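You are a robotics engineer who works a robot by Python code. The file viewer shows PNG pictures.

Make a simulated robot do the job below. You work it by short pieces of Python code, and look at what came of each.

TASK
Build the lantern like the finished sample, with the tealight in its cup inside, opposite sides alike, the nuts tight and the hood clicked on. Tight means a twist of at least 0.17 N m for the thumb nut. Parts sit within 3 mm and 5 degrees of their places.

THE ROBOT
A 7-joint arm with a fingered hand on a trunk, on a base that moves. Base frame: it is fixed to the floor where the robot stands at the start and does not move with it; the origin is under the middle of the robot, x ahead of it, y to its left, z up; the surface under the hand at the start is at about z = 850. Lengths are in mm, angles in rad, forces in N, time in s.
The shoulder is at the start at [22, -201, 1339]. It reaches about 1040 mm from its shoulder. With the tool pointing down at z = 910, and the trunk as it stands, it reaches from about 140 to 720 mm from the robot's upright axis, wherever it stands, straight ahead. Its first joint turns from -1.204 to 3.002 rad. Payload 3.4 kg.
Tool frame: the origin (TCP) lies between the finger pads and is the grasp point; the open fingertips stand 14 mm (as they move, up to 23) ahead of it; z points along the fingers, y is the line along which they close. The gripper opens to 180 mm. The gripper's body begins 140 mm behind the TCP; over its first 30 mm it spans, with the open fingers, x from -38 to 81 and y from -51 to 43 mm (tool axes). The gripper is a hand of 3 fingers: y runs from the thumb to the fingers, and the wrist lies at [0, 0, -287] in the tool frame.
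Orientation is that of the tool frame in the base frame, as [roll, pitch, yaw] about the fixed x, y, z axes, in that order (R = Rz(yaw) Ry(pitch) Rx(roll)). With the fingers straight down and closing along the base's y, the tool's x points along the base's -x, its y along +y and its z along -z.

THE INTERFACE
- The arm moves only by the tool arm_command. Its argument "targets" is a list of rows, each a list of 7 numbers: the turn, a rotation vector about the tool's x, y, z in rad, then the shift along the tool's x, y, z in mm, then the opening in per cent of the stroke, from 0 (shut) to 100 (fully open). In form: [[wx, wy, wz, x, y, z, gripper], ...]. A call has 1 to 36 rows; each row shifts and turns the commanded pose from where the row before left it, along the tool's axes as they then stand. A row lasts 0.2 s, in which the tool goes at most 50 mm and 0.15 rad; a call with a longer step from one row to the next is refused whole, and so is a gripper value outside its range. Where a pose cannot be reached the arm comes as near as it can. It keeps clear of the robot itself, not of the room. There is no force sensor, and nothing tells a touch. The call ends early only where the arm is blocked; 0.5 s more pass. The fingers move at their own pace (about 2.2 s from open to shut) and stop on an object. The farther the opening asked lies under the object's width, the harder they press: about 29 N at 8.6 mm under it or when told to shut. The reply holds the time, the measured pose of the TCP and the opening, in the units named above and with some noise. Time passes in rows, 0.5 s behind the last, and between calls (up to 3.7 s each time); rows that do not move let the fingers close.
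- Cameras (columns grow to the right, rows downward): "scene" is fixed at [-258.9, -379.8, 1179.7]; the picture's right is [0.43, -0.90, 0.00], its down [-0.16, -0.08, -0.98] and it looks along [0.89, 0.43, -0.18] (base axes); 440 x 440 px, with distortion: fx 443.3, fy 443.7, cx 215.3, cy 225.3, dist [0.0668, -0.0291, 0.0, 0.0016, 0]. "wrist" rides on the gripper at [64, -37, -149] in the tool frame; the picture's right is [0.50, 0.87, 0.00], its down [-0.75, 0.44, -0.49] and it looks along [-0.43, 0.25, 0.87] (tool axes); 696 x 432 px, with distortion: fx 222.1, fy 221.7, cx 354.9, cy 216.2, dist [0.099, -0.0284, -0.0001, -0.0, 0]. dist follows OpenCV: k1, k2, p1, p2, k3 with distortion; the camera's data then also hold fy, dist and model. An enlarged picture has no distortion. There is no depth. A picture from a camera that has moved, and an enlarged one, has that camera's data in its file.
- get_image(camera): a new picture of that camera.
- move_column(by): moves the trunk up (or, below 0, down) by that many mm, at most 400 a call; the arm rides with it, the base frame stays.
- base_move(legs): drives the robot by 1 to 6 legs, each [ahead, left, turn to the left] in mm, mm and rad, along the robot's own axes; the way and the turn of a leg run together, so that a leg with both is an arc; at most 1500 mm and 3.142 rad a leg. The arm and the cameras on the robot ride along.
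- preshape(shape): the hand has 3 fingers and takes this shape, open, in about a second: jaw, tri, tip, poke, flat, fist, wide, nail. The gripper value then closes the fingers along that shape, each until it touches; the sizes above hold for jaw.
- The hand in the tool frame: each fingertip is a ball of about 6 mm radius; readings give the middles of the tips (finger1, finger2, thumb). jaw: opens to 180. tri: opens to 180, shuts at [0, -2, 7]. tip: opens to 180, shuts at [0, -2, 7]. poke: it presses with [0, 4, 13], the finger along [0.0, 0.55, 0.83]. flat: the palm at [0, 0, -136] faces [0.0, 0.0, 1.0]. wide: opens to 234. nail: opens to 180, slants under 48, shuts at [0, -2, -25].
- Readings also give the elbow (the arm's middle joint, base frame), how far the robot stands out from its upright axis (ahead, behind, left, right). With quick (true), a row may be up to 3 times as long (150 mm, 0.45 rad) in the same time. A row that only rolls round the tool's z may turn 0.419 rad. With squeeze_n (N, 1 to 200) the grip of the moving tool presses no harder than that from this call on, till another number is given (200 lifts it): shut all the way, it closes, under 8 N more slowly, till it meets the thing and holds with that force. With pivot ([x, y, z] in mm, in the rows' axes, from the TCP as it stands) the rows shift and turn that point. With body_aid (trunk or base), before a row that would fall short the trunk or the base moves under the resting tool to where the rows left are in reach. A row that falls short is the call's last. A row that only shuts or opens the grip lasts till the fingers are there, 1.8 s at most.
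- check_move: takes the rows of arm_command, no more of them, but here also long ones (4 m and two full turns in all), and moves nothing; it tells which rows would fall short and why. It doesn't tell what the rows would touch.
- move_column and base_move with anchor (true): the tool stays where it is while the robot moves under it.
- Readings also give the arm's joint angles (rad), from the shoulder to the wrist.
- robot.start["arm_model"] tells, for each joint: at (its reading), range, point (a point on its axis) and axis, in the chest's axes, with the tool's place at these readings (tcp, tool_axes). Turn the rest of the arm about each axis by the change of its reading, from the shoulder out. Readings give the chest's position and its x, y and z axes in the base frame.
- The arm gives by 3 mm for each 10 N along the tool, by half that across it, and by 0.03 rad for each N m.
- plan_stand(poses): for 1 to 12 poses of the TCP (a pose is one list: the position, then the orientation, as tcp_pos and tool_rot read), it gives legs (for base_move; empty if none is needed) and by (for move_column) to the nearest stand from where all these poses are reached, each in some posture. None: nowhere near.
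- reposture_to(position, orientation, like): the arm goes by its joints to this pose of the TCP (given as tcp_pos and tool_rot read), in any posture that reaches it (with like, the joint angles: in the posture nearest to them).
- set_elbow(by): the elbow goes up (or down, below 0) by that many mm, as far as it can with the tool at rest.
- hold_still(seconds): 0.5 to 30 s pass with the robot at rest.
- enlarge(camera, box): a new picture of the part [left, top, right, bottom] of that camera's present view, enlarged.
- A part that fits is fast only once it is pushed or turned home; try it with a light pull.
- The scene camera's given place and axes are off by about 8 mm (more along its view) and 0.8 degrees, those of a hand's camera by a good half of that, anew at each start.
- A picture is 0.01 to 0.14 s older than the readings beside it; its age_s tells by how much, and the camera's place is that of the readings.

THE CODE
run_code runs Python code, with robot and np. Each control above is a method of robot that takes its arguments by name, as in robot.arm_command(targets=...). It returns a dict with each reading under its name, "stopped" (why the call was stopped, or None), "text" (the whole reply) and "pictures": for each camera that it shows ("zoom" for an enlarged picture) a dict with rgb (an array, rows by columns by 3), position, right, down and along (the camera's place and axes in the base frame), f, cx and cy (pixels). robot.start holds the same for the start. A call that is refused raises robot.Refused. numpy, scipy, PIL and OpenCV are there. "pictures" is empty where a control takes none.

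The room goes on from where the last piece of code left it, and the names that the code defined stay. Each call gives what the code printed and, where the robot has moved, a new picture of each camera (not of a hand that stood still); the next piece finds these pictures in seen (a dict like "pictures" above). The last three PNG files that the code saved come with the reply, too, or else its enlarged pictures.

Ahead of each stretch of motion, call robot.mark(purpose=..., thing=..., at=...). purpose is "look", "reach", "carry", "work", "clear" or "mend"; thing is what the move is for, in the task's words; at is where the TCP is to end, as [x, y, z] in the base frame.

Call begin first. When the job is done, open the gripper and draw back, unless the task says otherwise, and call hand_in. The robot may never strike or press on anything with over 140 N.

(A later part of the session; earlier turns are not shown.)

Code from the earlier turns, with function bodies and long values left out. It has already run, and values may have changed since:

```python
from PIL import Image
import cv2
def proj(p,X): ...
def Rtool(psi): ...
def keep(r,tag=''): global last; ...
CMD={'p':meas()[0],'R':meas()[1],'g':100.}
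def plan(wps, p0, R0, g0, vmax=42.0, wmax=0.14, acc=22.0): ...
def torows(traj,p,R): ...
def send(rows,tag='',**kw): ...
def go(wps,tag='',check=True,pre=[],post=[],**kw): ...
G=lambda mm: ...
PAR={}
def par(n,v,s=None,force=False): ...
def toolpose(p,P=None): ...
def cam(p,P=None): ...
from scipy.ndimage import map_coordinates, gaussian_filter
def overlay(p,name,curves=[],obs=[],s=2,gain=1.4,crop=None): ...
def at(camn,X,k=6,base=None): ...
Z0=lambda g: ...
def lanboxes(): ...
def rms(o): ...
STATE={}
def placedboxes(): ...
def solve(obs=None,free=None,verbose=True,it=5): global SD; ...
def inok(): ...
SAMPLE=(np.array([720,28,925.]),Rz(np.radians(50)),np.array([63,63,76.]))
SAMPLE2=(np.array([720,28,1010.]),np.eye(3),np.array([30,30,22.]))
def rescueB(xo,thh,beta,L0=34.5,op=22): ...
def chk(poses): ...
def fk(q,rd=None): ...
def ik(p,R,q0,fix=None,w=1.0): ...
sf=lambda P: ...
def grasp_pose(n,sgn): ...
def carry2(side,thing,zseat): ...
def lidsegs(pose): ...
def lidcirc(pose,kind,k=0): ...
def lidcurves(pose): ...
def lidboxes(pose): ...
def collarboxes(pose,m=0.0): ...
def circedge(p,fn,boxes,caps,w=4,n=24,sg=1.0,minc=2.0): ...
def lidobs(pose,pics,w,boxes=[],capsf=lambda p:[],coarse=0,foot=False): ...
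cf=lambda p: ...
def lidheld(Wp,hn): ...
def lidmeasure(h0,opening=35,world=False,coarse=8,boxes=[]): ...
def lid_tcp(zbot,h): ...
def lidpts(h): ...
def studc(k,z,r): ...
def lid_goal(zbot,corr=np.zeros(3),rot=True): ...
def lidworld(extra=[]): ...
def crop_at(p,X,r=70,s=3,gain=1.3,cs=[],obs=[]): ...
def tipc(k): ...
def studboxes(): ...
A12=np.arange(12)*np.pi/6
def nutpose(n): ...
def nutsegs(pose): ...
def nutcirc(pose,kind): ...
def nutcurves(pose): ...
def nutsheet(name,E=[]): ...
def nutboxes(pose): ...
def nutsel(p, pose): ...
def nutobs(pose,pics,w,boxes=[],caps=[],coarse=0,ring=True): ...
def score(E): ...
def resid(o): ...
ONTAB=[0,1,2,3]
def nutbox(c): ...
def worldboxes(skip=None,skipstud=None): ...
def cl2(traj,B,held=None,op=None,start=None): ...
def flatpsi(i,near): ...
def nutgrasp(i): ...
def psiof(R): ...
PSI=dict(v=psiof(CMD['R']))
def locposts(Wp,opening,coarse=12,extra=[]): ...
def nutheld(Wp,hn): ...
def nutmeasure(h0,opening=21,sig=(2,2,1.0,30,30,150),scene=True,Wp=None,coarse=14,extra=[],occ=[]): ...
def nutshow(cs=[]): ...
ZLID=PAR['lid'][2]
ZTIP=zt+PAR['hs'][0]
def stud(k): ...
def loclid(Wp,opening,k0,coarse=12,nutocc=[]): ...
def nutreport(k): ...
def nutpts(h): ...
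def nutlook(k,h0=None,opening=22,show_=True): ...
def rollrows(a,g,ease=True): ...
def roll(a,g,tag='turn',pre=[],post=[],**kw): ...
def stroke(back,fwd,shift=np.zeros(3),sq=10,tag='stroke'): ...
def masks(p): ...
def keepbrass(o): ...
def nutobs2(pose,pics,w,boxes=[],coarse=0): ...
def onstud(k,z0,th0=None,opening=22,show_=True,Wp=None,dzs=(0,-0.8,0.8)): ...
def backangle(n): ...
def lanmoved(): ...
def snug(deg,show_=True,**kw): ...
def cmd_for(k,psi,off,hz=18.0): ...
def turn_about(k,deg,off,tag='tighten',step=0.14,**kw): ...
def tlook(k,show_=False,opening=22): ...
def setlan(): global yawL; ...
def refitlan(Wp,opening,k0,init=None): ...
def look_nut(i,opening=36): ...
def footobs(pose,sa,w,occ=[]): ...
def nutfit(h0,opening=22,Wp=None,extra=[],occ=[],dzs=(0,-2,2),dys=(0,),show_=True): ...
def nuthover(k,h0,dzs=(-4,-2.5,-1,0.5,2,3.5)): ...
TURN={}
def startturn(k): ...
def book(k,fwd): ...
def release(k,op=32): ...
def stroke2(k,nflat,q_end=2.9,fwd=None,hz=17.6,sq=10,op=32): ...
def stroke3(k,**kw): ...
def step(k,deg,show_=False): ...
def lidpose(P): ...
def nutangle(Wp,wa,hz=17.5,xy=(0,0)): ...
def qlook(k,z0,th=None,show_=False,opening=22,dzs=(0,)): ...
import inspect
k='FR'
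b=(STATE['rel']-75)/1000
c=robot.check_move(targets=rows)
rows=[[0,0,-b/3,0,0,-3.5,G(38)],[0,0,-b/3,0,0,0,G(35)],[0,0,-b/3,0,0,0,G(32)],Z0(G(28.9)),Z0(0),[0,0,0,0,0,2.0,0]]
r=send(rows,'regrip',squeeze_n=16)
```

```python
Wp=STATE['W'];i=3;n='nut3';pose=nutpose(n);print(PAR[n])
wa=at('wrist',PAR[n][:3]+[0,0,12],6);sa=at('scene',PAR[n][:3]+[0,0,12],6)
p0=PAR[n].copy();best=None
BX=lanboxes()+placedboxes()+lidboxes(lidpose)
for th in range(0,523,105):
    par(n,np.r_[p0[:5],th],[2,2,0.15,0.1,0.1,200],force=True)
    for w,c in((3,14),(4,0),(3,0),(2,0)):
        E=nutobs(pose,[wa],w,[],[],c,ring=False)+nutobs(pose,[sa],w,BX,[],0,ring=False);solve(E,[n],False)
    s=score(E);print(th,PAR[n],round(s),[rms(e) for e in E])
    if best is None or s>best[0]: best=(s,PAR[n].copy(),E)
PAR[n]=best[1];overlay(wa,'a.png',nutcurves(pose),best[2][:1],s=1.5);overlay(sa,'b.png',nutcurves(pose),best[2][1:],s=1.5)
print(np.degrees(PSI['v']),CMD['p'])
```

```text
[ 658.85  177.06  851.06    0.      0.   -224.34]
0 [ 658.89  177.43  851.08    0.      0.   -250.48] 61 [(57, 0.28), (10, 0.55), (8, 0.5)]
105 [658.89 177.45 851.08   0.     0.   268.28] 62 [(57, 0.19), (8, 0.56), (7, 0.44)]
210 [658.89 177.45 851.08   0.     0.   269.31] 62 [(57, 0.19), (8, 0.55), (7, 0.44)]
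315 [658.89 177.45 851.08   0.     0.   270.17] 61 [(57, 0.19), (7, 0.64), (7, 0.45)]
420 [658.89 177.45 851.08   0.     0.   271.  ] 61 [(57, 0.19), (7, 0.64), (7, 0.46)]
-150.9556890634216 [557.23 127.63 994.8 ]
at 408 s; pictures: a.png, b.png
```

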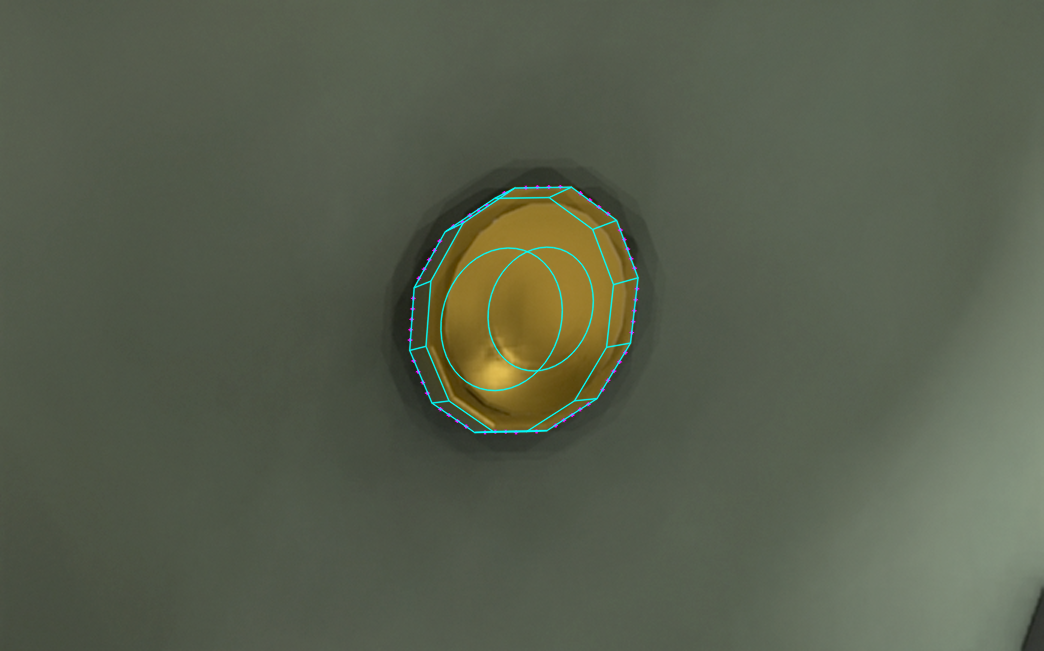

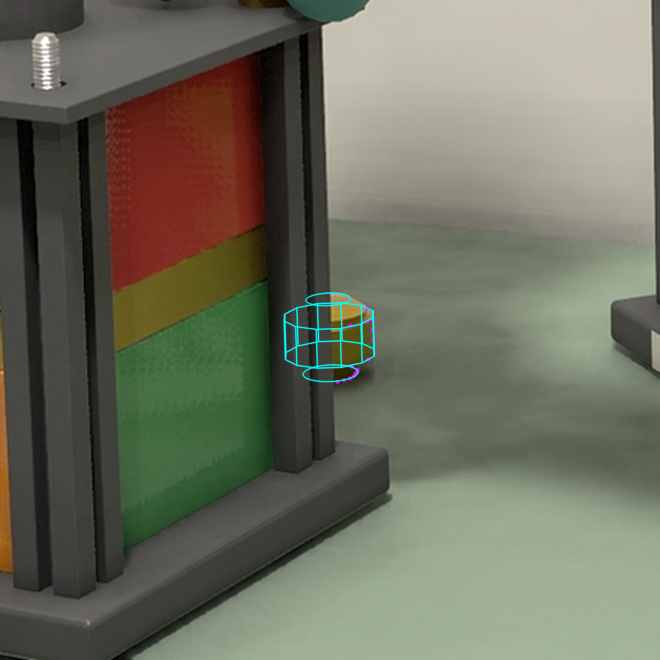

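```python
pg=nutgrasp(3);B=worldboxes(skip=3)
for d in range(-150,150,30):
    psi=flatpsi(3,np.radians(d));R=Rtool(psi)
    tr=[(pg+[0,0,z],R,G(36)) for z in(150,100,60,30,10,0)]
    print(round(np.degrees(psi)),cl2(tr,B,start=(pg+[0,0,170],R)))
print(SAMPLE,SAMPLE2)
```

```text
-150 [61, 53, 47, 43, 44, 49]
-120 [54, 37, 26, 20, 22, 28]
-90 [43, 21, 12, 12, 12, 12]
-60 [46, 27, 21, 21, 21, 21]
-30 [61, 52, 46, 43, 29, 21]
0 [59, 34, 25, 22, 17, 10]
30 [51, 27, 10, 10, 10, 10]
60 [52, 31, 20, 20, 20, 15]
90 [62, 52, 46, 30, 10, 1]
120 [54, 34, 25, 22, 18, 11]
(array([720.,  28., 925.]), array([[ 0.64, -0.77,  0.  ],
       [ 0.77,  0.64,  0.  ],
       [ 0.  ,  0.  ,  1.  ]]), array([63., 63., 76.])) (array([ 720.,   28., 1010.]), array([[1., 0., 0.],
       [0., 1., 0.],
       [0., 0., 1.]]), array([30., 30., 22.]))
at 408 s; pictures: none, as the robot has not moved
```

```python
psi=flatpsi(3,np.radians(-30));p0=CMD['p'].copy();ps0=PSI['v']
e=pg+[0.5,-1.2,2.5]
wps=[dict(p=p0+[0,0,45],R=Rtool(ps0+0.15),g=G(40),r=20,v=30),
     dict(p=np.r_[e[:2]+[-5,-3],1035],R=Rtool(ps0+(psi-ps0)*0.62),g=G(38),r=45),
     dict(p=e+[0,0,45],R=Rtool(psi),g=G(36),r=10),
     dict(p=e,v=20)]
tr=plan(wps,CMD['p'],CMD['R'],G(40));print(len(tr),cl2(tr,worldboxes()))
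print([np.round(t[0]).astype(int).tolist() for t in tr])
rows=[Z0(G(40))]+torows(tr,CMD['p'],CMD['R']);print(robot.check_move(targets=rows)['text'])
```

```text
20 [4, 7, 20, 24, 26, 28, 32, 37, 43, 48, 48, 36, 29, 29, 32, 38, 33, 17, 5, 4]
[[557, 128, 1005], [559, 129, 1031], [568, 132, 1038], [578, 137, 1039], [589, 142, 1038], [600, 148, 1038], [611, 153, 1037], [622, 158, 1036], [631, 162, 1033], [639, 166, 1029], [646, 169, 1023], [653, 173, 1010], [656, 174, 993], [657, 175, 973], [658, 175, 953], [659, 176, 934], [659, 176, 918], [659, 176, 900], [659, 176, 881], [659, 176, 871]]
every row is in reach
fingertips at the last pose, as now bent (base frame): [[649.0, 189.0, 866.0], [674.0, 182.0, 866.0], [651.0, 164.0, 866.0]]
at 408 s; pictures: scene, wrist
```

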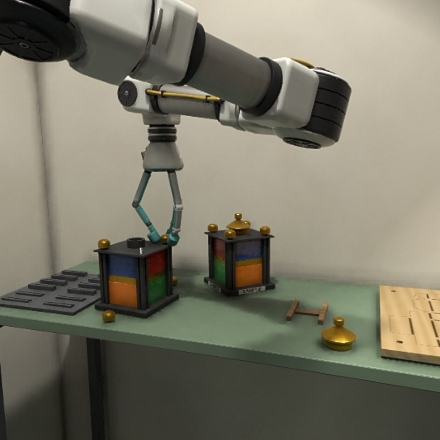

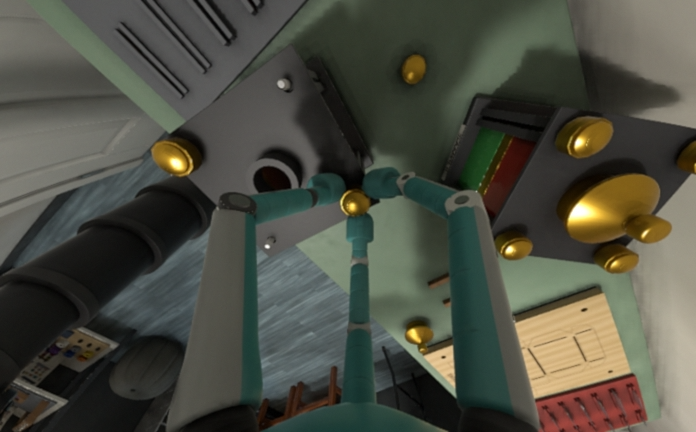

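```python
robot.mark(purpose='clear',thing='thumb nut',at=list(map(float,CMD['p'])))
release(k,42)
robot.mark(purpose='reach',thing='thumb nut',at=list(map(float,e)))
go(wps,'reach nut3');PSI['v']=psi
look_nut(3)
```

```text
t 409.3 tcp [557.6 129.1 995.3] err [0.37 1.47 0.5 ] rot err mrad [3.14 1.75 6.08] open 41.7 stopped None q [1.194, 0.805, -1.274, 2.133, 1.351, -1.721, 2.525]
>>> spring-back 7.1 mrad (reading 7) = 0.24 N m lateral [ 0.   -0.74  1.13] [[23.4, 13.3, 7.3], [-22.9, 14.3, 7.0], [0.0, -26.9, 7.0]]
>>> total 1527 deg, slip 10 mrad, gap -0.17, rel 458, twist 6.8, hz 15.3 nut in tool [-0.81  0.51] err [0.59 1.8  0.78] [(120, 0.26), (15, 0.41)]
t 413.8 tcp [658.7 177.3 870.8] err [-0.69  1.05 -0.28] rot err mrad [ 4.11 -0.03  3.49] open 36.8 stopped None q [1.192, 0.567, -1.492, 1.611, 1.237, -1.452, 0.188]
pose [ 0.48 -0.93  1.03 -0.24 -0.38 -0.  ] [659.03 177.57 851.02   0.     0.   270.51] [(98, 0.46), (26, 0.21), (25, 0.2)] tool err [-1.48  1.55  0.33] to go [ 1.12 -0.22 -2.89] rel 256.82213130784646
at 414 s; pictures: scene, wrist, a.png, b.png
```

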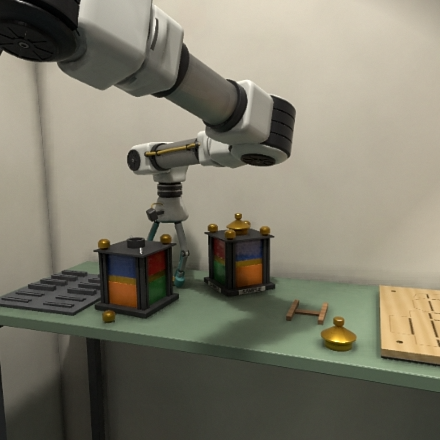

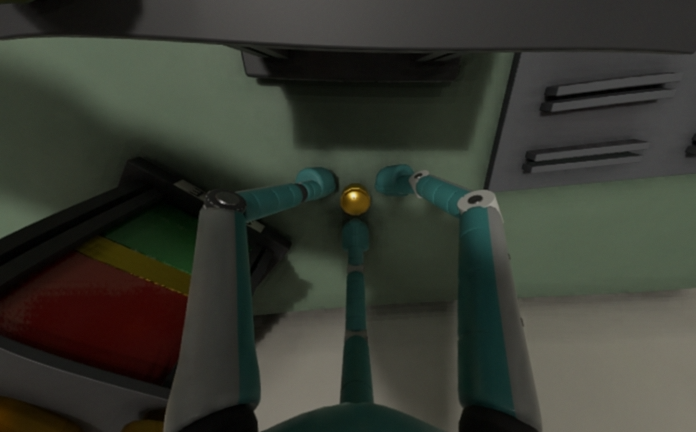

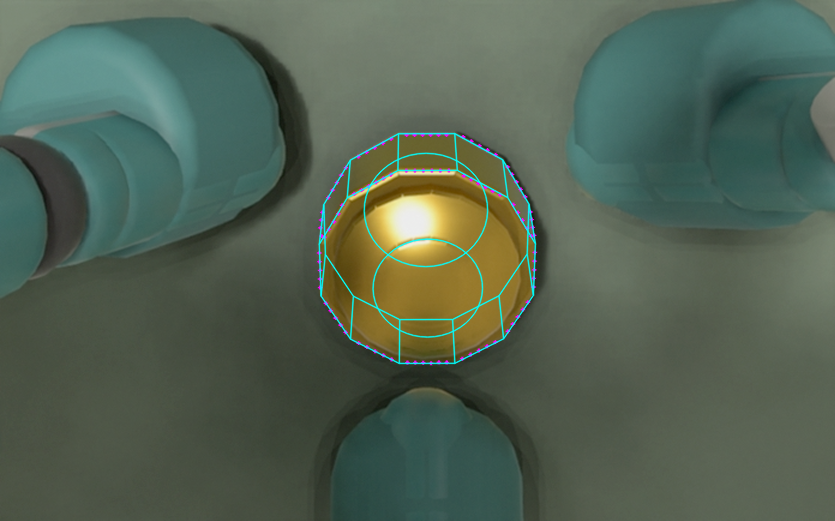

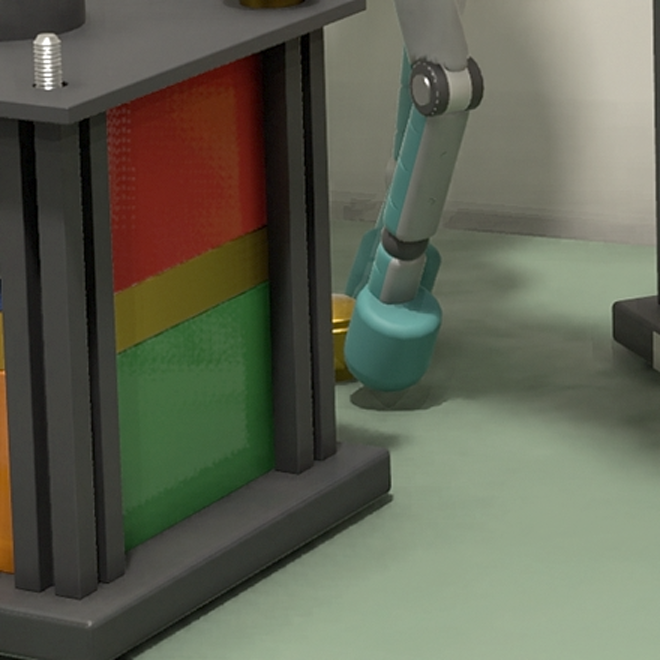

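```python
go([dict(p=CMD['p']+STATE['dgrasp'],v=5,g=G(32))],'grip nut3',post=[Z0(0)],squeeze_n=10)
print(last['fingertips'])
h=nutfit([0,0,17,0,0,262],dzs=(-2.5,-1,0.5))
```

```text
t 415.0 tcp [659.9 176.9 868.7] err [-0.61  0.87  0.51] rot err mrad [ 4.98 -0.52  3.49] open 23.1 stopped None q [1.189, 0.564, -1.494, 1.602, 1.236, -1.447, 0.183]
[[15.2, 8.9, 6.8], [-13.7, 8.5, 7.2], [0.3, -18.7, 6.5]]
nut in hand [ -0.05  -0.56  17.63   5.33   4.46 255.13] score 63 [(84, 0.39), (5, 0.2)]
at 415 s; pictures: scene, wrist, a.png
```

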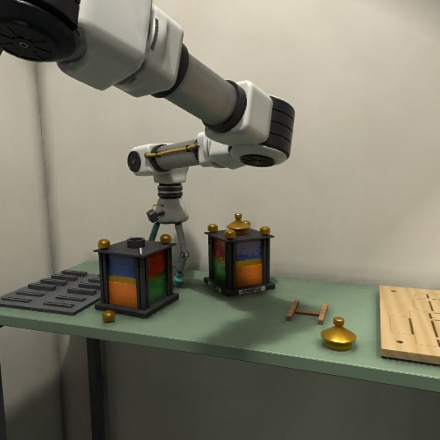

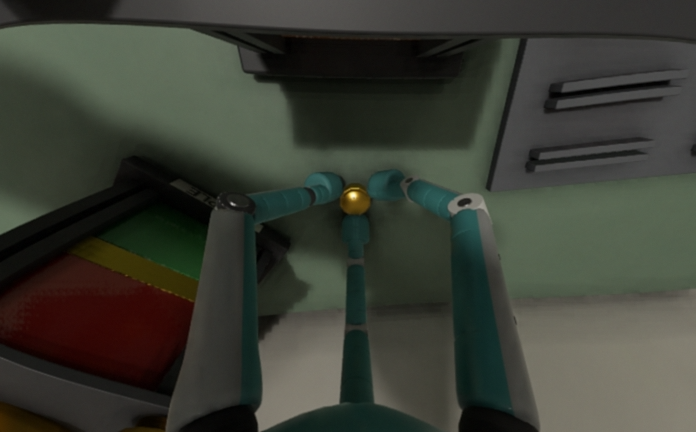

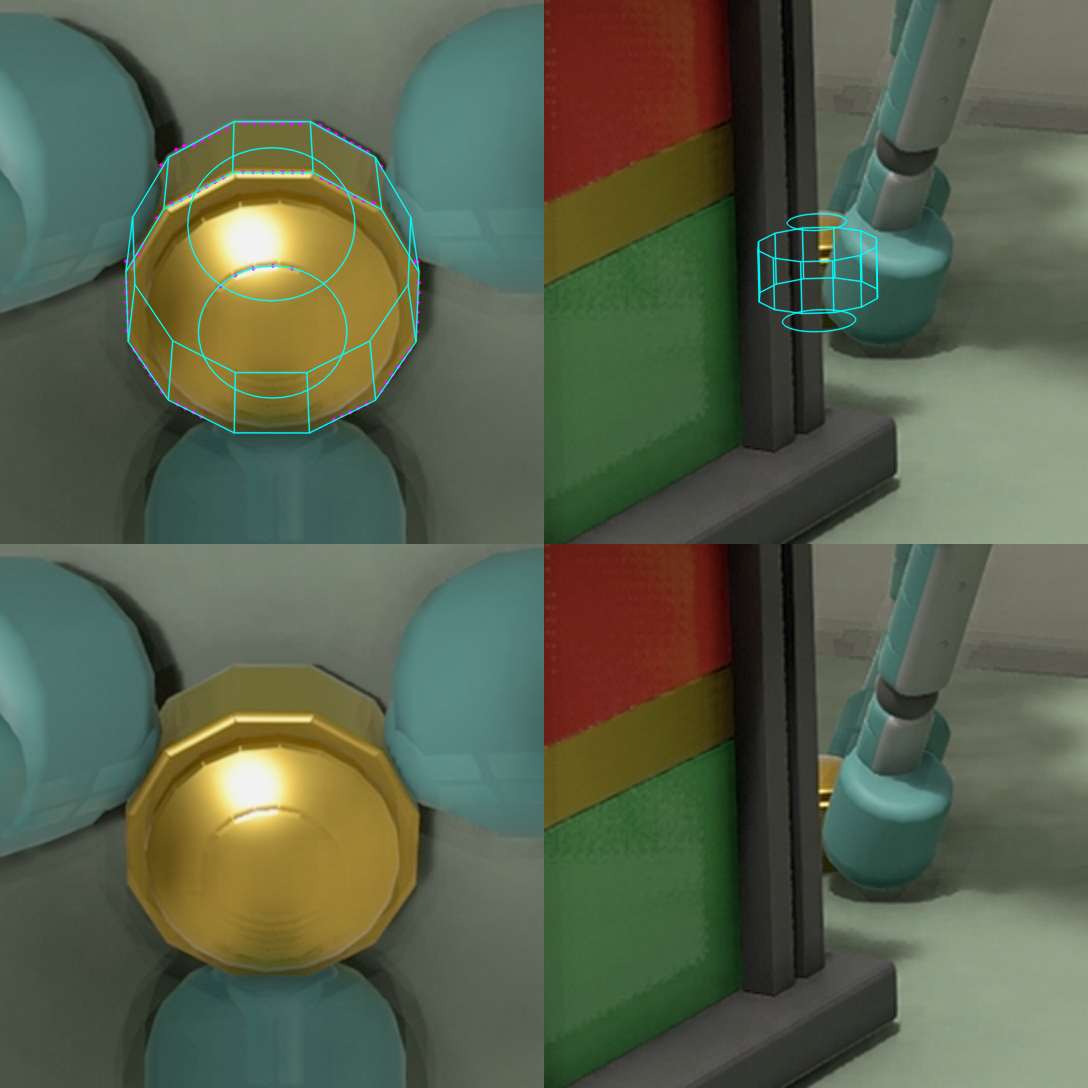

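```python
ONTAB.remove(3);k='FL';p0=CMD['p'].copy();ps0=PSI['v'];psi=np.radians(126)
R1=Rtool(psi);e=stud(k)+[0,0,ZTIP+23.5]-R1@np.r_[h[:2],0]-[0,0.9,1.0]
wps=[dict(p=p0+[0,0,14],v=8),
     dict(p=p0+[0,0,60],R=Rtool(ps0+0.10),r=10,v=35),
     dict(p=np.r_[p0[:2]+[-6,3],1040],R=Rtool(ps0+(psi-ps0)*0.36),r=40),
     dict(p=e+[0,0,22],R=Rtool(ps0+(psi-ps0)*0.93),r=14),
     dict(p=e,R=R1,v=14)]
tr=plan(wps,CMD['p'],CMD['R'],0);print(len(tr),cl2(tr,worldboxes()+studboxes(),held=nutpts(h),op=24))
print([np.round(t[0]).astype(int).tolist() for t in tr])
rows=torows(tr,CMD['p'],CMD['R']);print(robot.check_move(targets=rows)['text'])
```

```text
24 [22, 28, 34, 43, 41, 40, 40, 44, 52, 60, 62, 60, 58, 55, 51, 47, 42, 36, 31, 27, 24, 17, 6, 2]
[[661, 176, 875], [661, 176, 882], [661, 176, 901], [660, 176, 931], [659, 177, 948], [659, 177, 966], [658, 177, 983], [657, 178, 1000], [654, 179, 1016], [648, 182, 1027], [642, 184, 1033], [637, 186, 1036], [630, 189, 1038], [622, 192, 1039], [614, 196, 1038], [606, 199, 1038], [597, 203, 1038], [588, 206, 1037], [580, 210, 1037], [571, 214, 1037], [564, 217, 1035], [558, 219, 1029], [557, 219, 1018], [557, 219, 1014]]
every row is in reach
fingertips at the last pose, as now bent (base frame): [[559.0, 203.0, 1008.0], [543.0, 227.0, 1009.0], [572.0, 231.0, 1009.0]]
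at 415 s; pictures: scene, wrist
```

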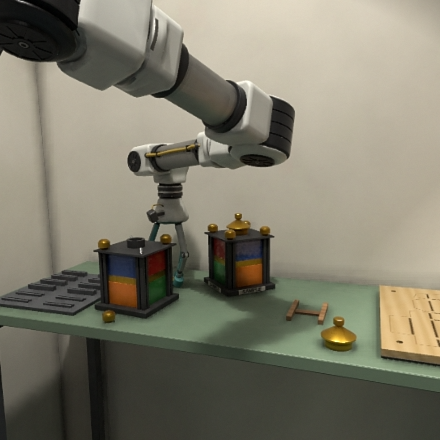

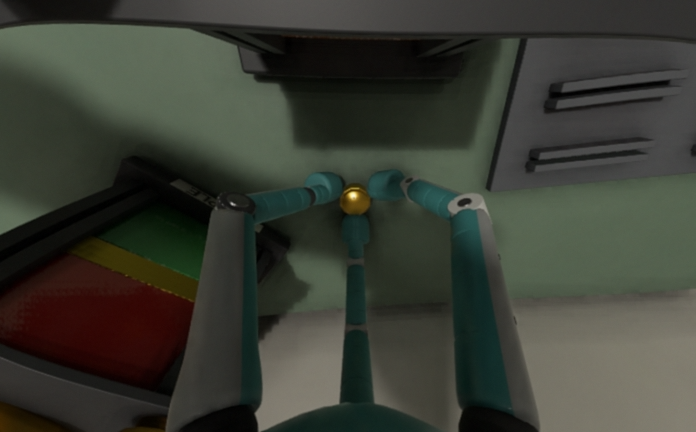

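```python
robot.mark(purpose='carry',thing='thumb nut',at=list(map(float,e)))
go(wps,'carry nut3',squeeze_n=13);PSI['v']=psi;print(last['fingertips'])
h=nuthover(k,h)
```

```text
t 420.3 tcp [ 556.5  220.8 1017. ] err [-0.88  1.48  2.93] rot err mrad [ 3.12  4.22 -5.52] open 23.1 stopped None q [1.424, 0.609, -1.487, 2.023, 1.459, -1.621, -2.162]
[[13.5, 8.3, 6.6], [-13.5, 8.5, 5.7], [0.8, -16.8, 6.9]]
loc [ 1.23  0.99  0.37  0.47 -0.15  0.61] tool err [-1.27  0.33  2.45] [-0.34  3.52 -4.52] n 200 med 0.17
nut in hand [ -1.08  -1.11  19.85  60.61  19.78 239.58] score 72 [(84, 0.35), (4, 0.66), (16, 0.69)]
nut foot vs stud [-1.5   0.57] over tip 5.07 over lid 16.21 tilt [-57.1  -18.99] | tcp vs stud [-1.7  -0.95] z over lid 36.06
at 420 s; pictures: scene, wrist, a.png
```

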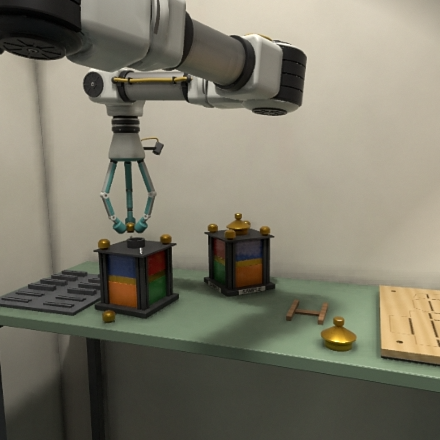

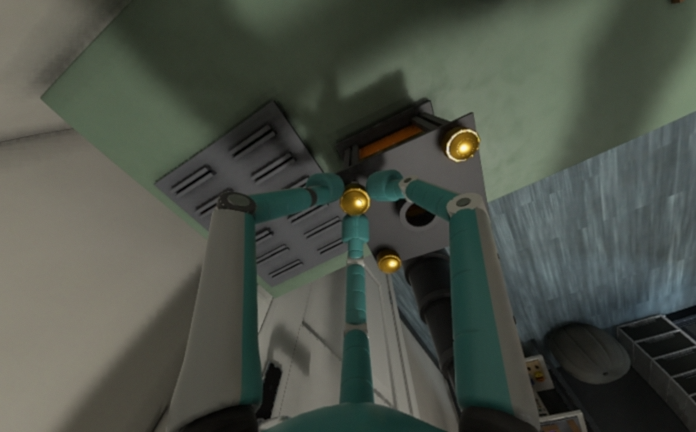

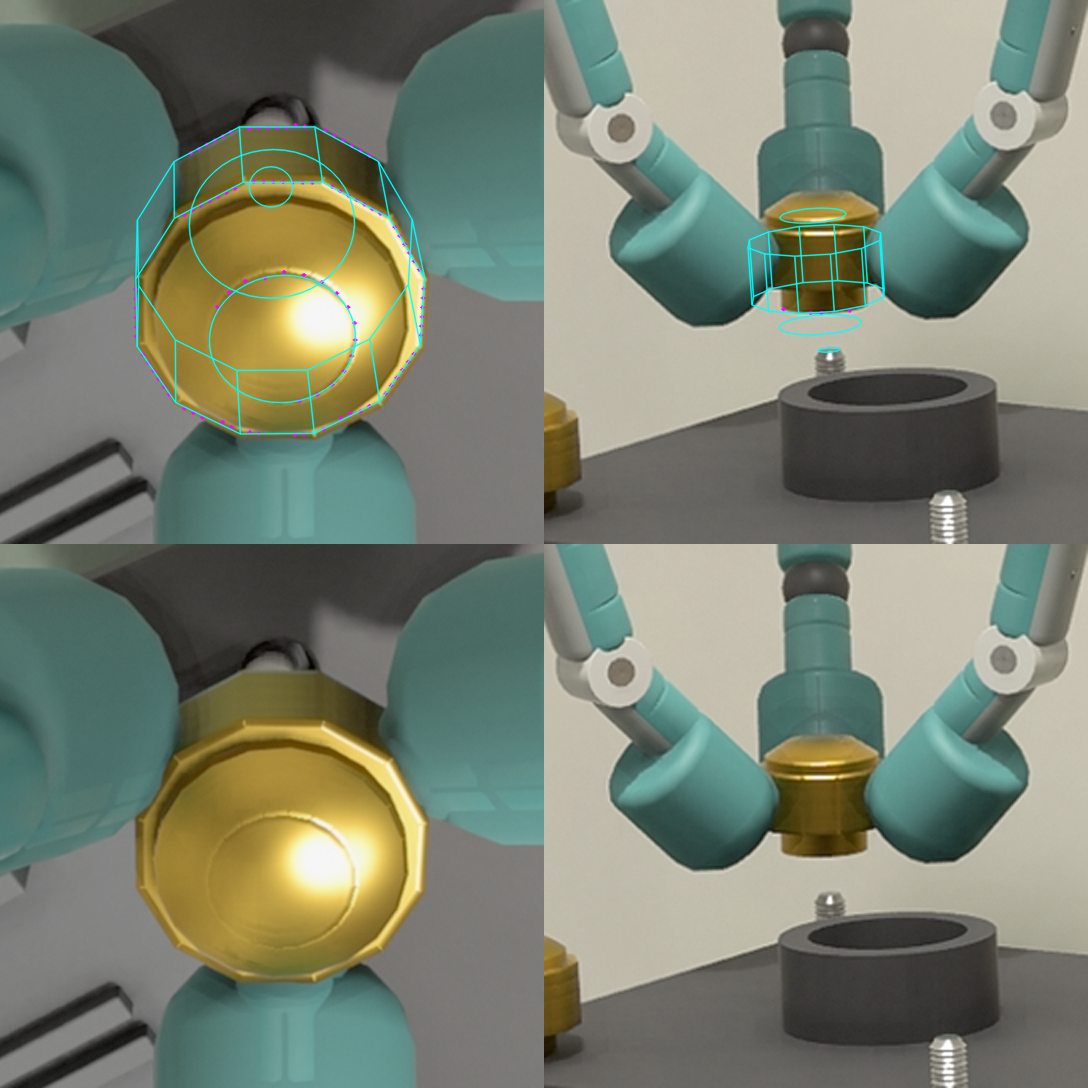

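```python
h=nuthover(k,[0,-0.5,16.2,0,0,250],dzs=(-0.6,0,0.6))
```

```text
loc [ 1.22  0.98  0.36  0.45 -0.21  0.57] tool err [-1.28  0.33  2.44] [-0.36  3.46 -4.56] n 198 med 0.17
nut in hand [  0.28  -0.74  16.81  -9.49  33.06 260.66] score 71 [(75, 0.73), (8, 0.34), (15, 0.76), (15, 0.55)]
nut foot vs stud [-0.87 -0.73] over tip 8.44 over lid 19.58 tilt [-8.89 31.99] | tcp vs stud [-1.59 -0.94] z over lid 36.39
at 420 s; pictures: a.png
```

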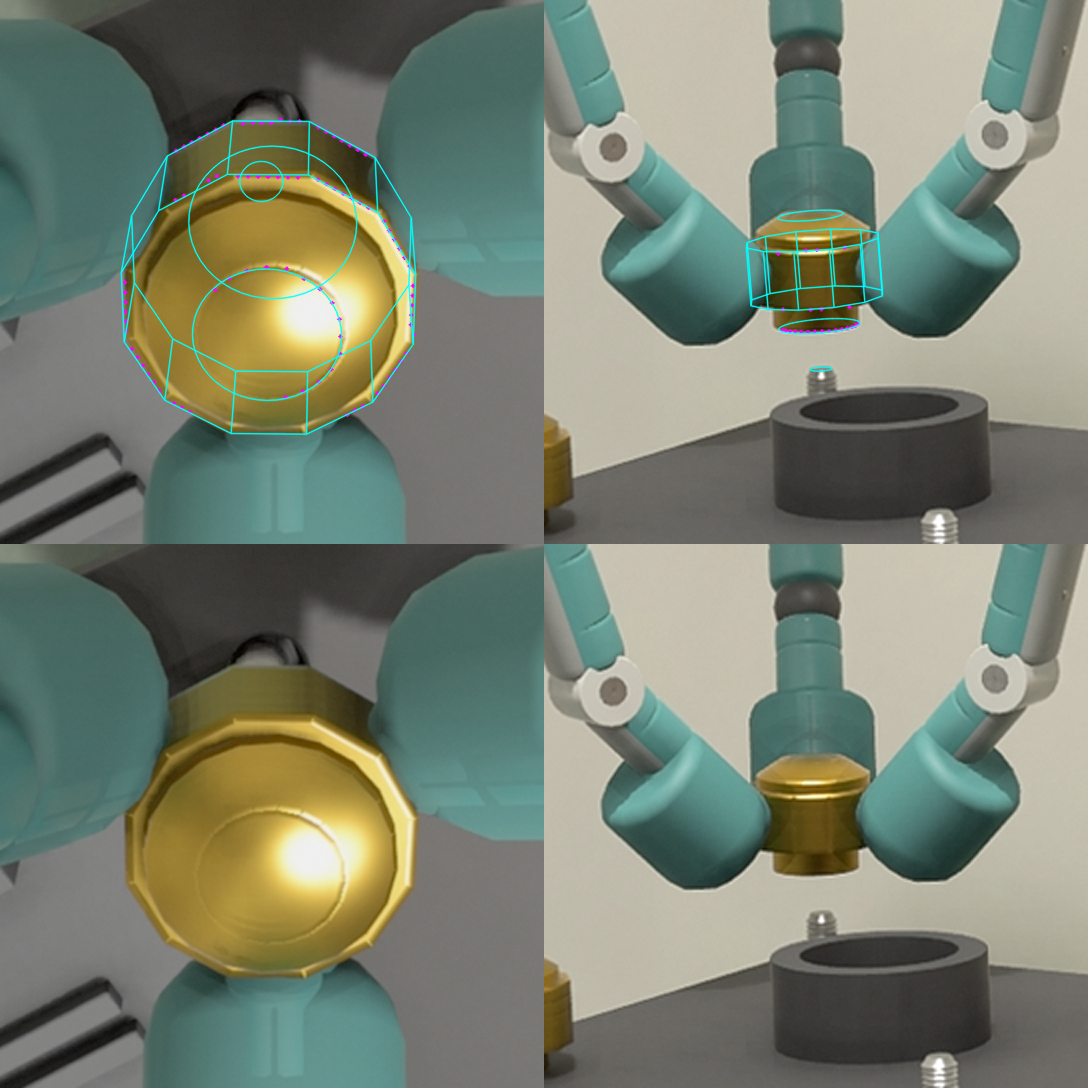

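```python
src=inspect.getsource(nutfit).replace('[2,2,0.02,50,50,150]','[2,2,0.02,TILTS,TILTS,150]');exec(src);TILTS=3
h=nuthover(k,[0.5,-0.5,16.8,0,0,258],dzs=(-0.6,0,0.6,1.2))
```

```text
loc [ 1.23  0.98  0.36  0.45 -0.16  0.59] tool err [-1.28  0.33  2.44] [-0.36  3.51 -4.54] n 203 med 0.16
nut in hand [ -0.16  -0.95  16.83  -1.31   1.4  263.47] score 66 [(69, 0.83), (8, 0.4), (15, 0.67), (16, 0.92)]
nut foot vs stud [-0.95 -0.25] over tip 8.42 over lid 19.56 tilt [2.98 1.54] | tcp vs stud [-1.58 -0.94] z over lid 36.39
at 420 s; pictures: a.png
```

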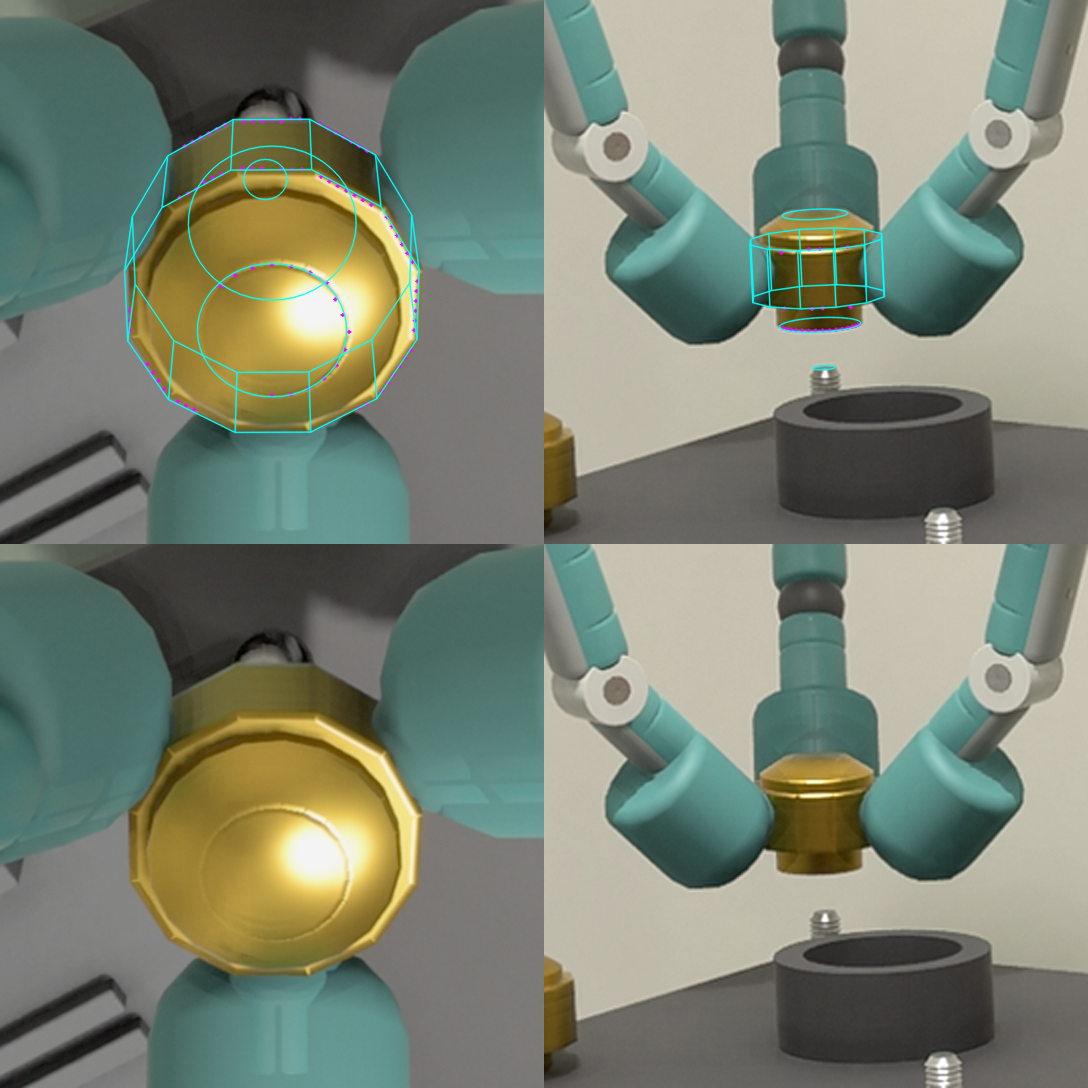

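```python
p0=CMD['p'].copy()
go([dict(p=p0+[1.25,0.1,-5.5],v=6),dict(p=p0+[1.25,0.1,-11.5],v=3.5)],'nut on stud')
h=nuthover(k,h,dzs=(-2,-1,0,1))
```

```text
t 421.5 tcp [ 557.4  219.3 1003.9] err [-1.23 -0.12  1.33] rot err mrad [1.92 5.85 4.49] open 23.1 stopped None q [1.405, 0.607, -1.499, 2.012, 1.435, -1.607, -2.18]
loc [-0.22  1.06  0.88 -0.2  -0.68 -0.82] tool err [-0.71  0.17  1.38] [1.83 5.02 5.19] n 222 med 0.21
nut in hand [  0.23  -1.45  15.35  -2.58   2.01 235.3 ] score 67 [(61, 0.75), (6, 0.38), (15, 0.53), (15, 0.63)]
nut foot vs stud [ 1.35 -0.3 ] over tip -2.99 over lid 8.15 tilt [6.03 1.37] | tcp vs stud [ 0.12 -1.  ] z over lid 23.50
at 422 s; pictures: scene, wrist, a.png
```

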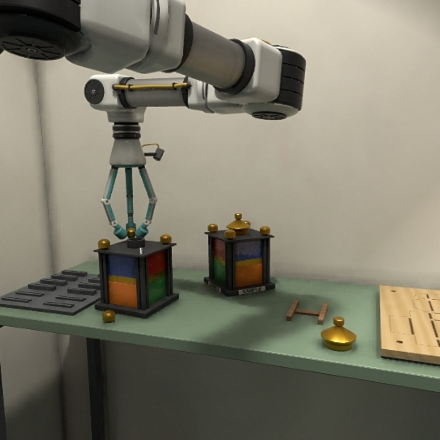

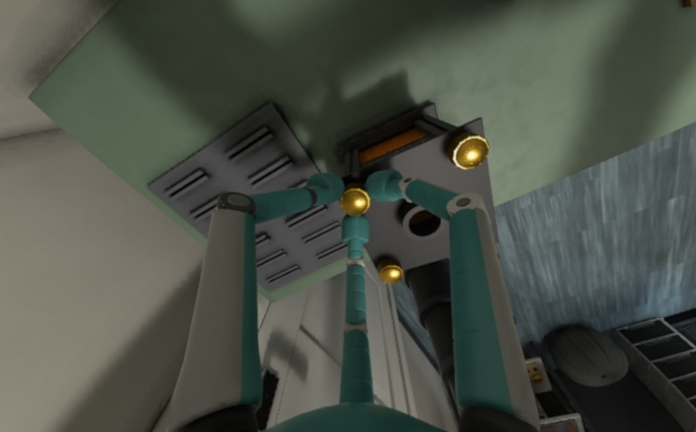

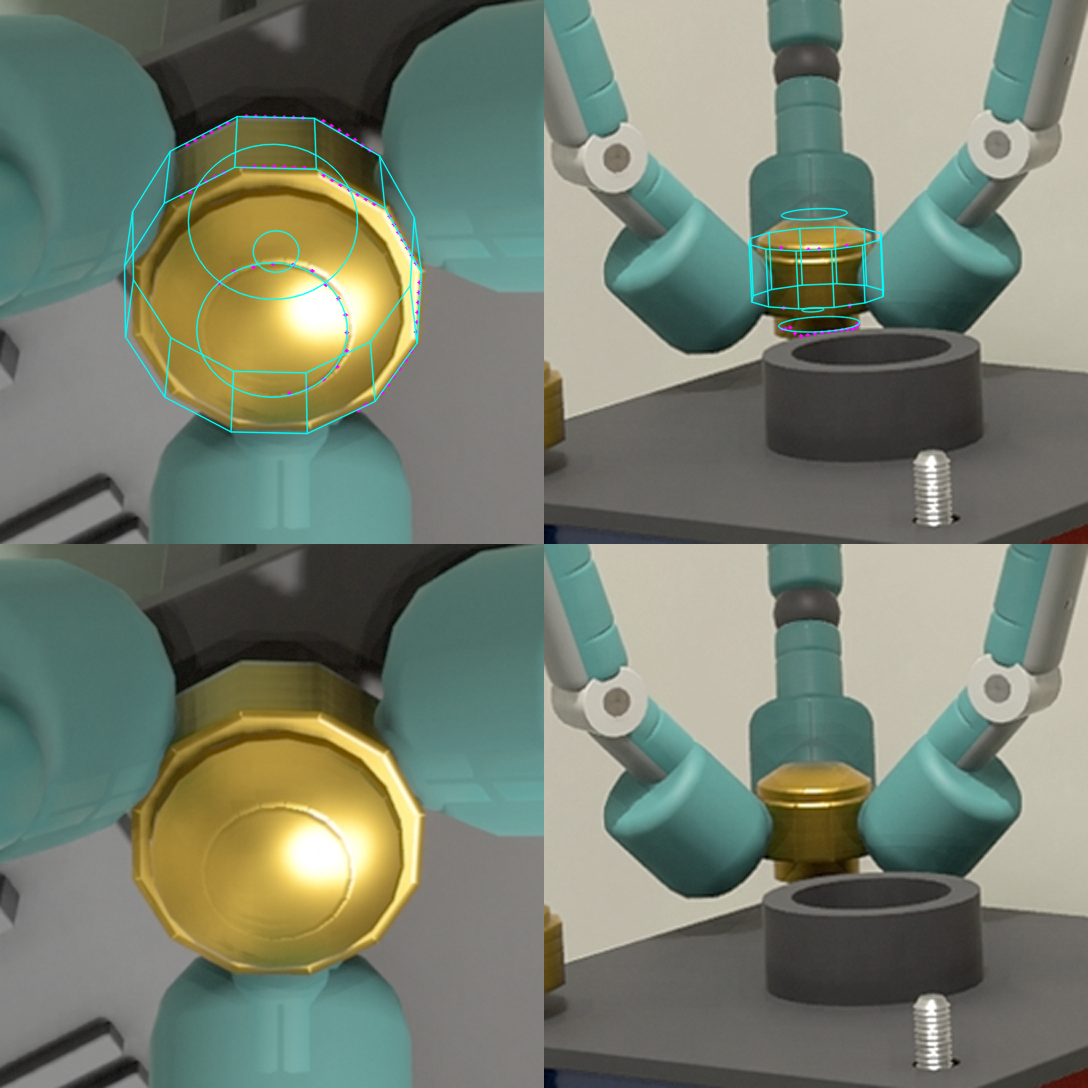

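```python
go([dict(p=CMD['p']+[-0.2,0.7,-4.1],v=3)],'nut on stud')
onstud(k,3.9,258)
```

```text
t 422.5 tcp [ 558.7  221.1 1001.4] err [0.27 0.98 2.93] rot err mrad [1.92 5.85 4.49] open 22.9 stopped None q [1.401, 0.604, -1.503, 2.007, 1.429, -1.604, -2.18]
loc [-0.62  0.8  -0.25  0.58 -0.6  -0.27] tool err [-0.48  0.34  2.72] [0.43 2.66 3.59] n 213 med 0.2
nut FL over lid 3.51 off [0.02 0.16] angle in hand 233 world 340 | tcp vs stud [ 0.17 -0.22] tcp over foot 17.23 twist 2.7 score 49 [(75, 0.52), (6, 0.71)]
at 423 s; pictures: scene, wrist, a.png
```

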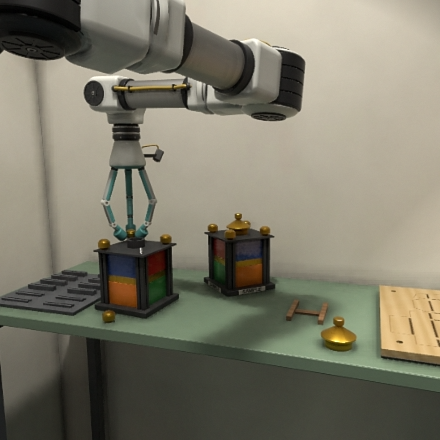

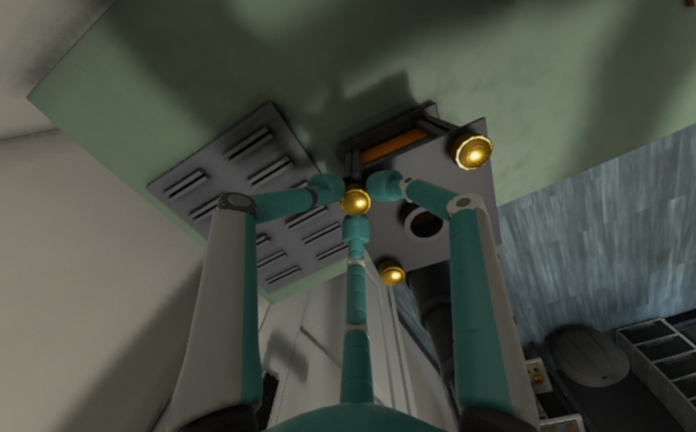

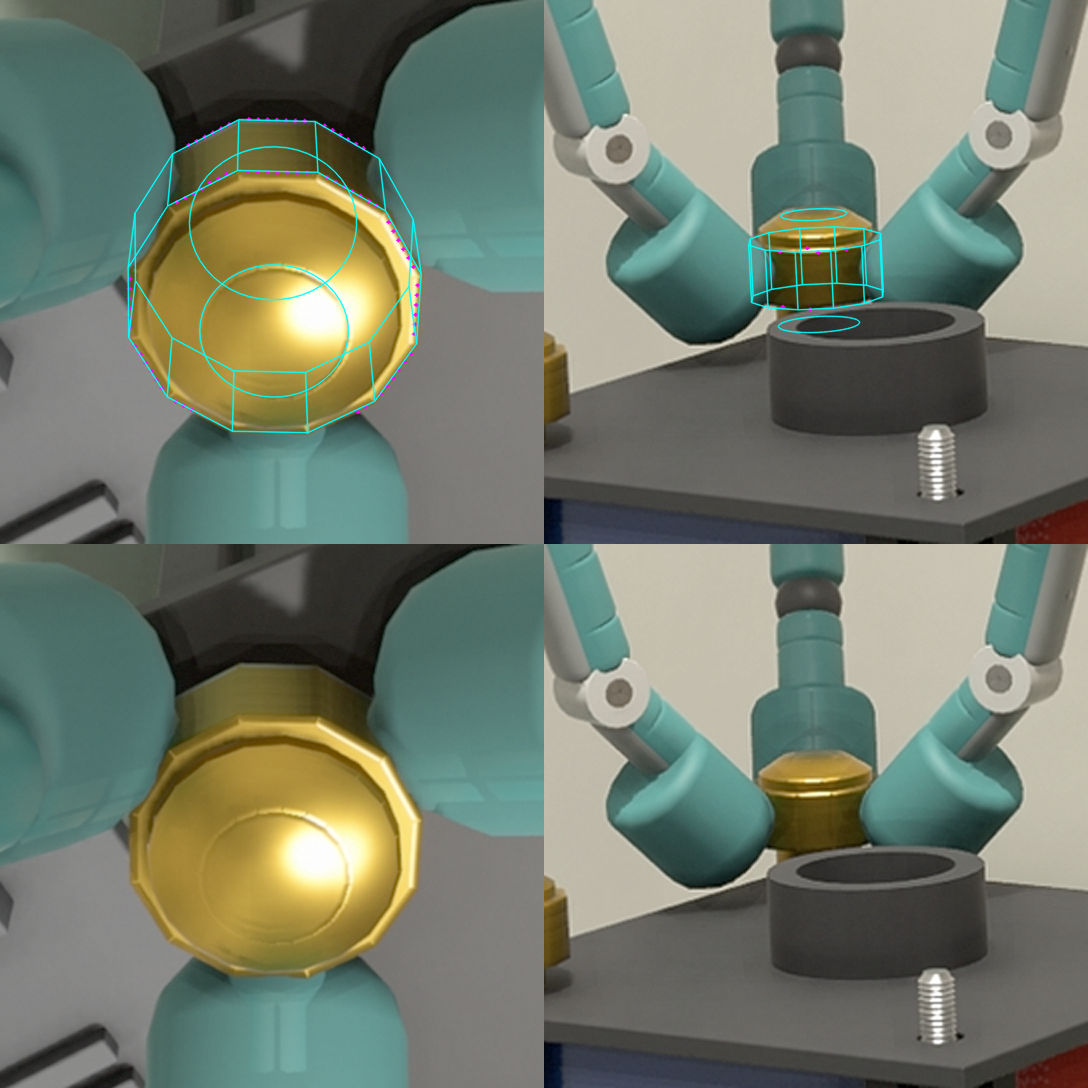

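```python
startturn(k)
robot.mark(purpose='work',thing='thumb nut',at=list(map(float,CMD['p'])))
roll(np.radians(290),0,squeeze_n=10);qlook(k,3.2,show_=True);book(k,290)
```

```text
t 425.9 tcp [ 559.   220.9 1000.9] err [0.57 0.78 2.43] rot err mrad [2.21 1.68 5.75] open 22.5 stopped None q [1.218, 0.571, -1.286, 2.007, 1.33, -1.772, 2.852]
[[13.5, 8.3, 6.6], [-14.8, 8.2, 7.6], [0.7, -16.2, 7.5]] [0.175, -5.76]
>>> total 291 deg, slip -21 mrad, gap nan, rel 209, twist 6.3, hz 16.9 nut in tool [-0.85 -0.03] err [0.19 0.68 2.07] [(86, 0.59)]
at 426 s; pictures: scene, wrist, a.png
```

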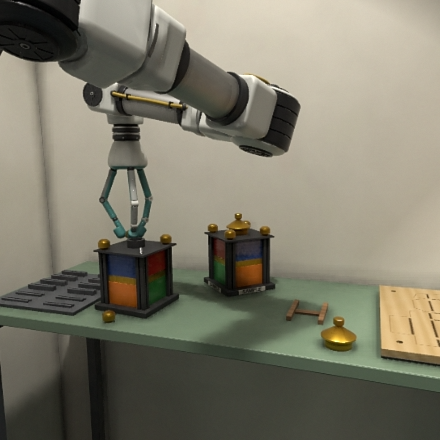

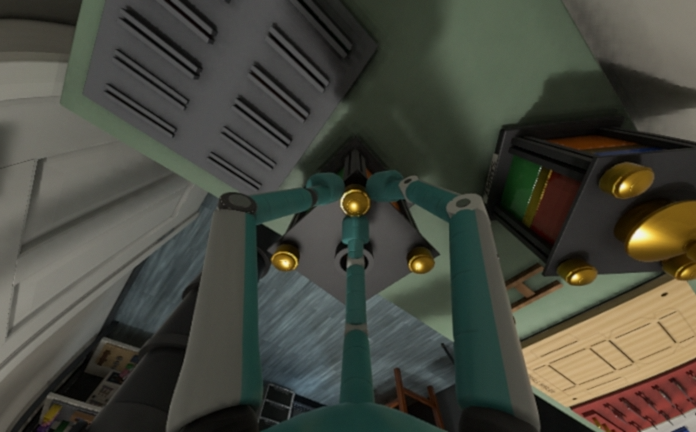

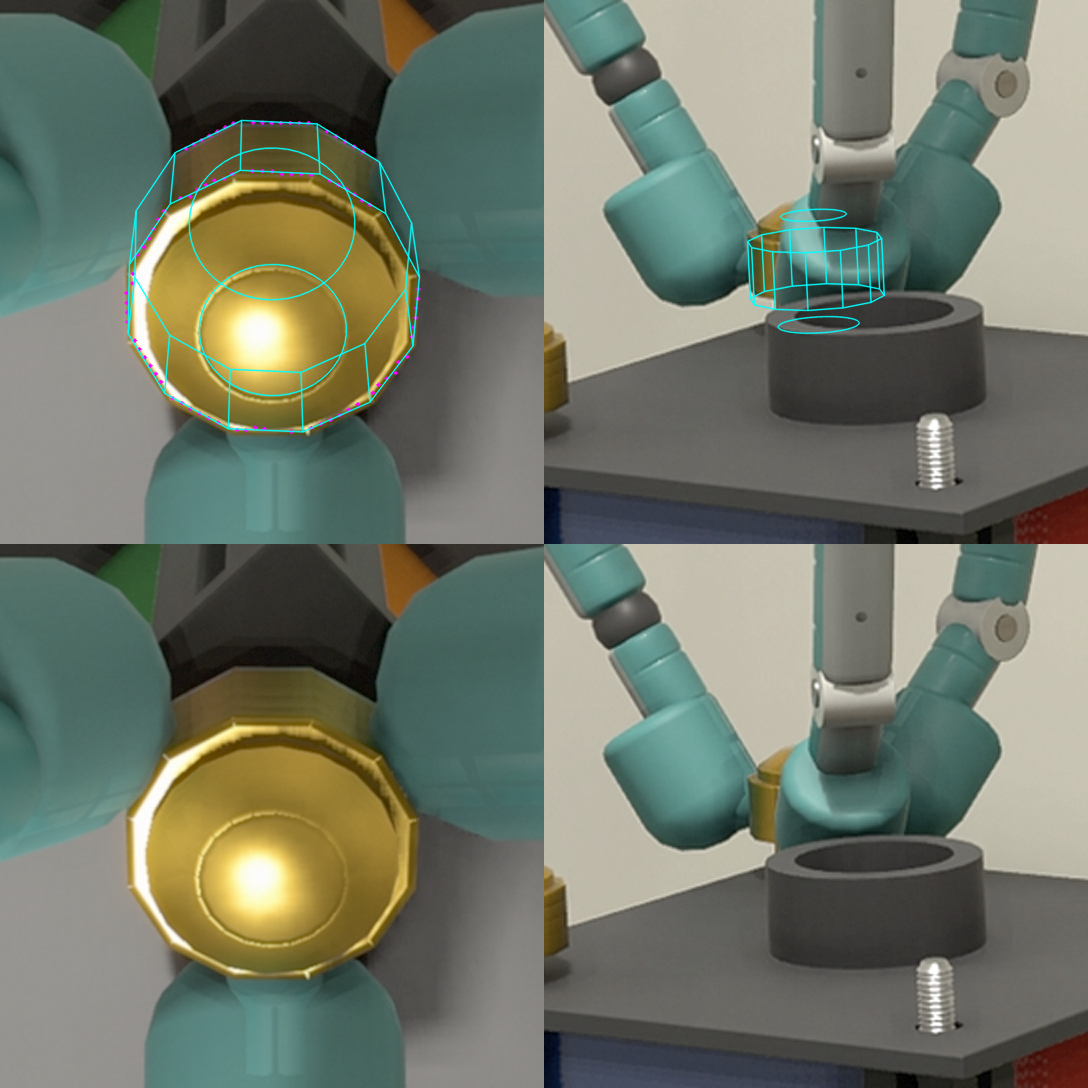

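```python
def harm(wa,X,dbg=False):
    s=12.;n=int(19*s);g=np.arange(-n,n+1)/s;xx,yy=np.meshgrid(g,g)
    P3=np.c_[xx.ravel()+X[0],yy.ravel()+X[1],np.full(xx.size,X[2])];uv=proj(cam(wa),P3).astype(np.float32)
    im=cv2.remap(wa['rgb'],uv[:,0].reshape(xx.shape),uv[:,1].reshape(xx.shape),cv2.INTER_CUBIC).astype(np.float32)
    f=np.sqrt(np.maximum(im,0)/255)*255
    teal=(im[...,1]>im[...,0]*1.25)&(im[...,2]>im[...,0]*1.2);teal=cv2.dilate(teal.astype(np.uint8),np.ones((11,11)))>0
    br=(im[...,0]>im[...,2]*1.6+4)&(im[...,0]>im[...,1]*1.02);br=cv2.dilate(cv2.erode(br.astype(np.uint8),np.ones((3,3))),np.ones((9,9)))>0
    gx=np.stack([gaussian_filter(f[...,c],2.0,order=(0,1)) for c in range(3)],-1);gy=np.stack([gaussian_filter(f[...,c],2.0,order=(1,0)) for c in range(3)],-1)
    J=[gaussian_filter(a.sum(-1),3.0) for a in(gx*gx,gx*gy,gy*gy)];ph=0.5*np.arctan2(2*J[1],J[0]-J[2]);mag=np.sqrt(np.sqrt((J[0]-J[2])**2+4*J[1]**2))
    r=np.hypot(xx,yy);az=np.arctan2(yy,xx);m=(r>10.6)&(r<17.5)&br&~teal&(np.abs(np.cos(ph-az))>0.88)
    w=np.minimum(mag,4)*m;H=(w*np.exp(12j*ph)).sum()/w.sum()
    th=(np.angle(H)/12-np.pi/12)%(np.pi/6)
    if dbg: Image.fromarray(np.hstack([im,im*(0.25+0.75*m[...,None])]).clip(0,255).astype(np.uint8)[::-1]).save('b.png')
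    return th*1000,abs(H)
wa=STATE['pics'][0];th,q=harm(wa,stud(k)+[0,0,ZLID+3.2+16.3],True);pt,Rt=toolpose(STATE['W']);print(th,q,(th-psiof(Rt)*1000)%523.6,STATE['rel'],A12[:2])
```

```text
9.748936 0.55766904 247.786799118462 208.53627150414582 [0.   0.52]
at 426 s; pictures: b.png
```

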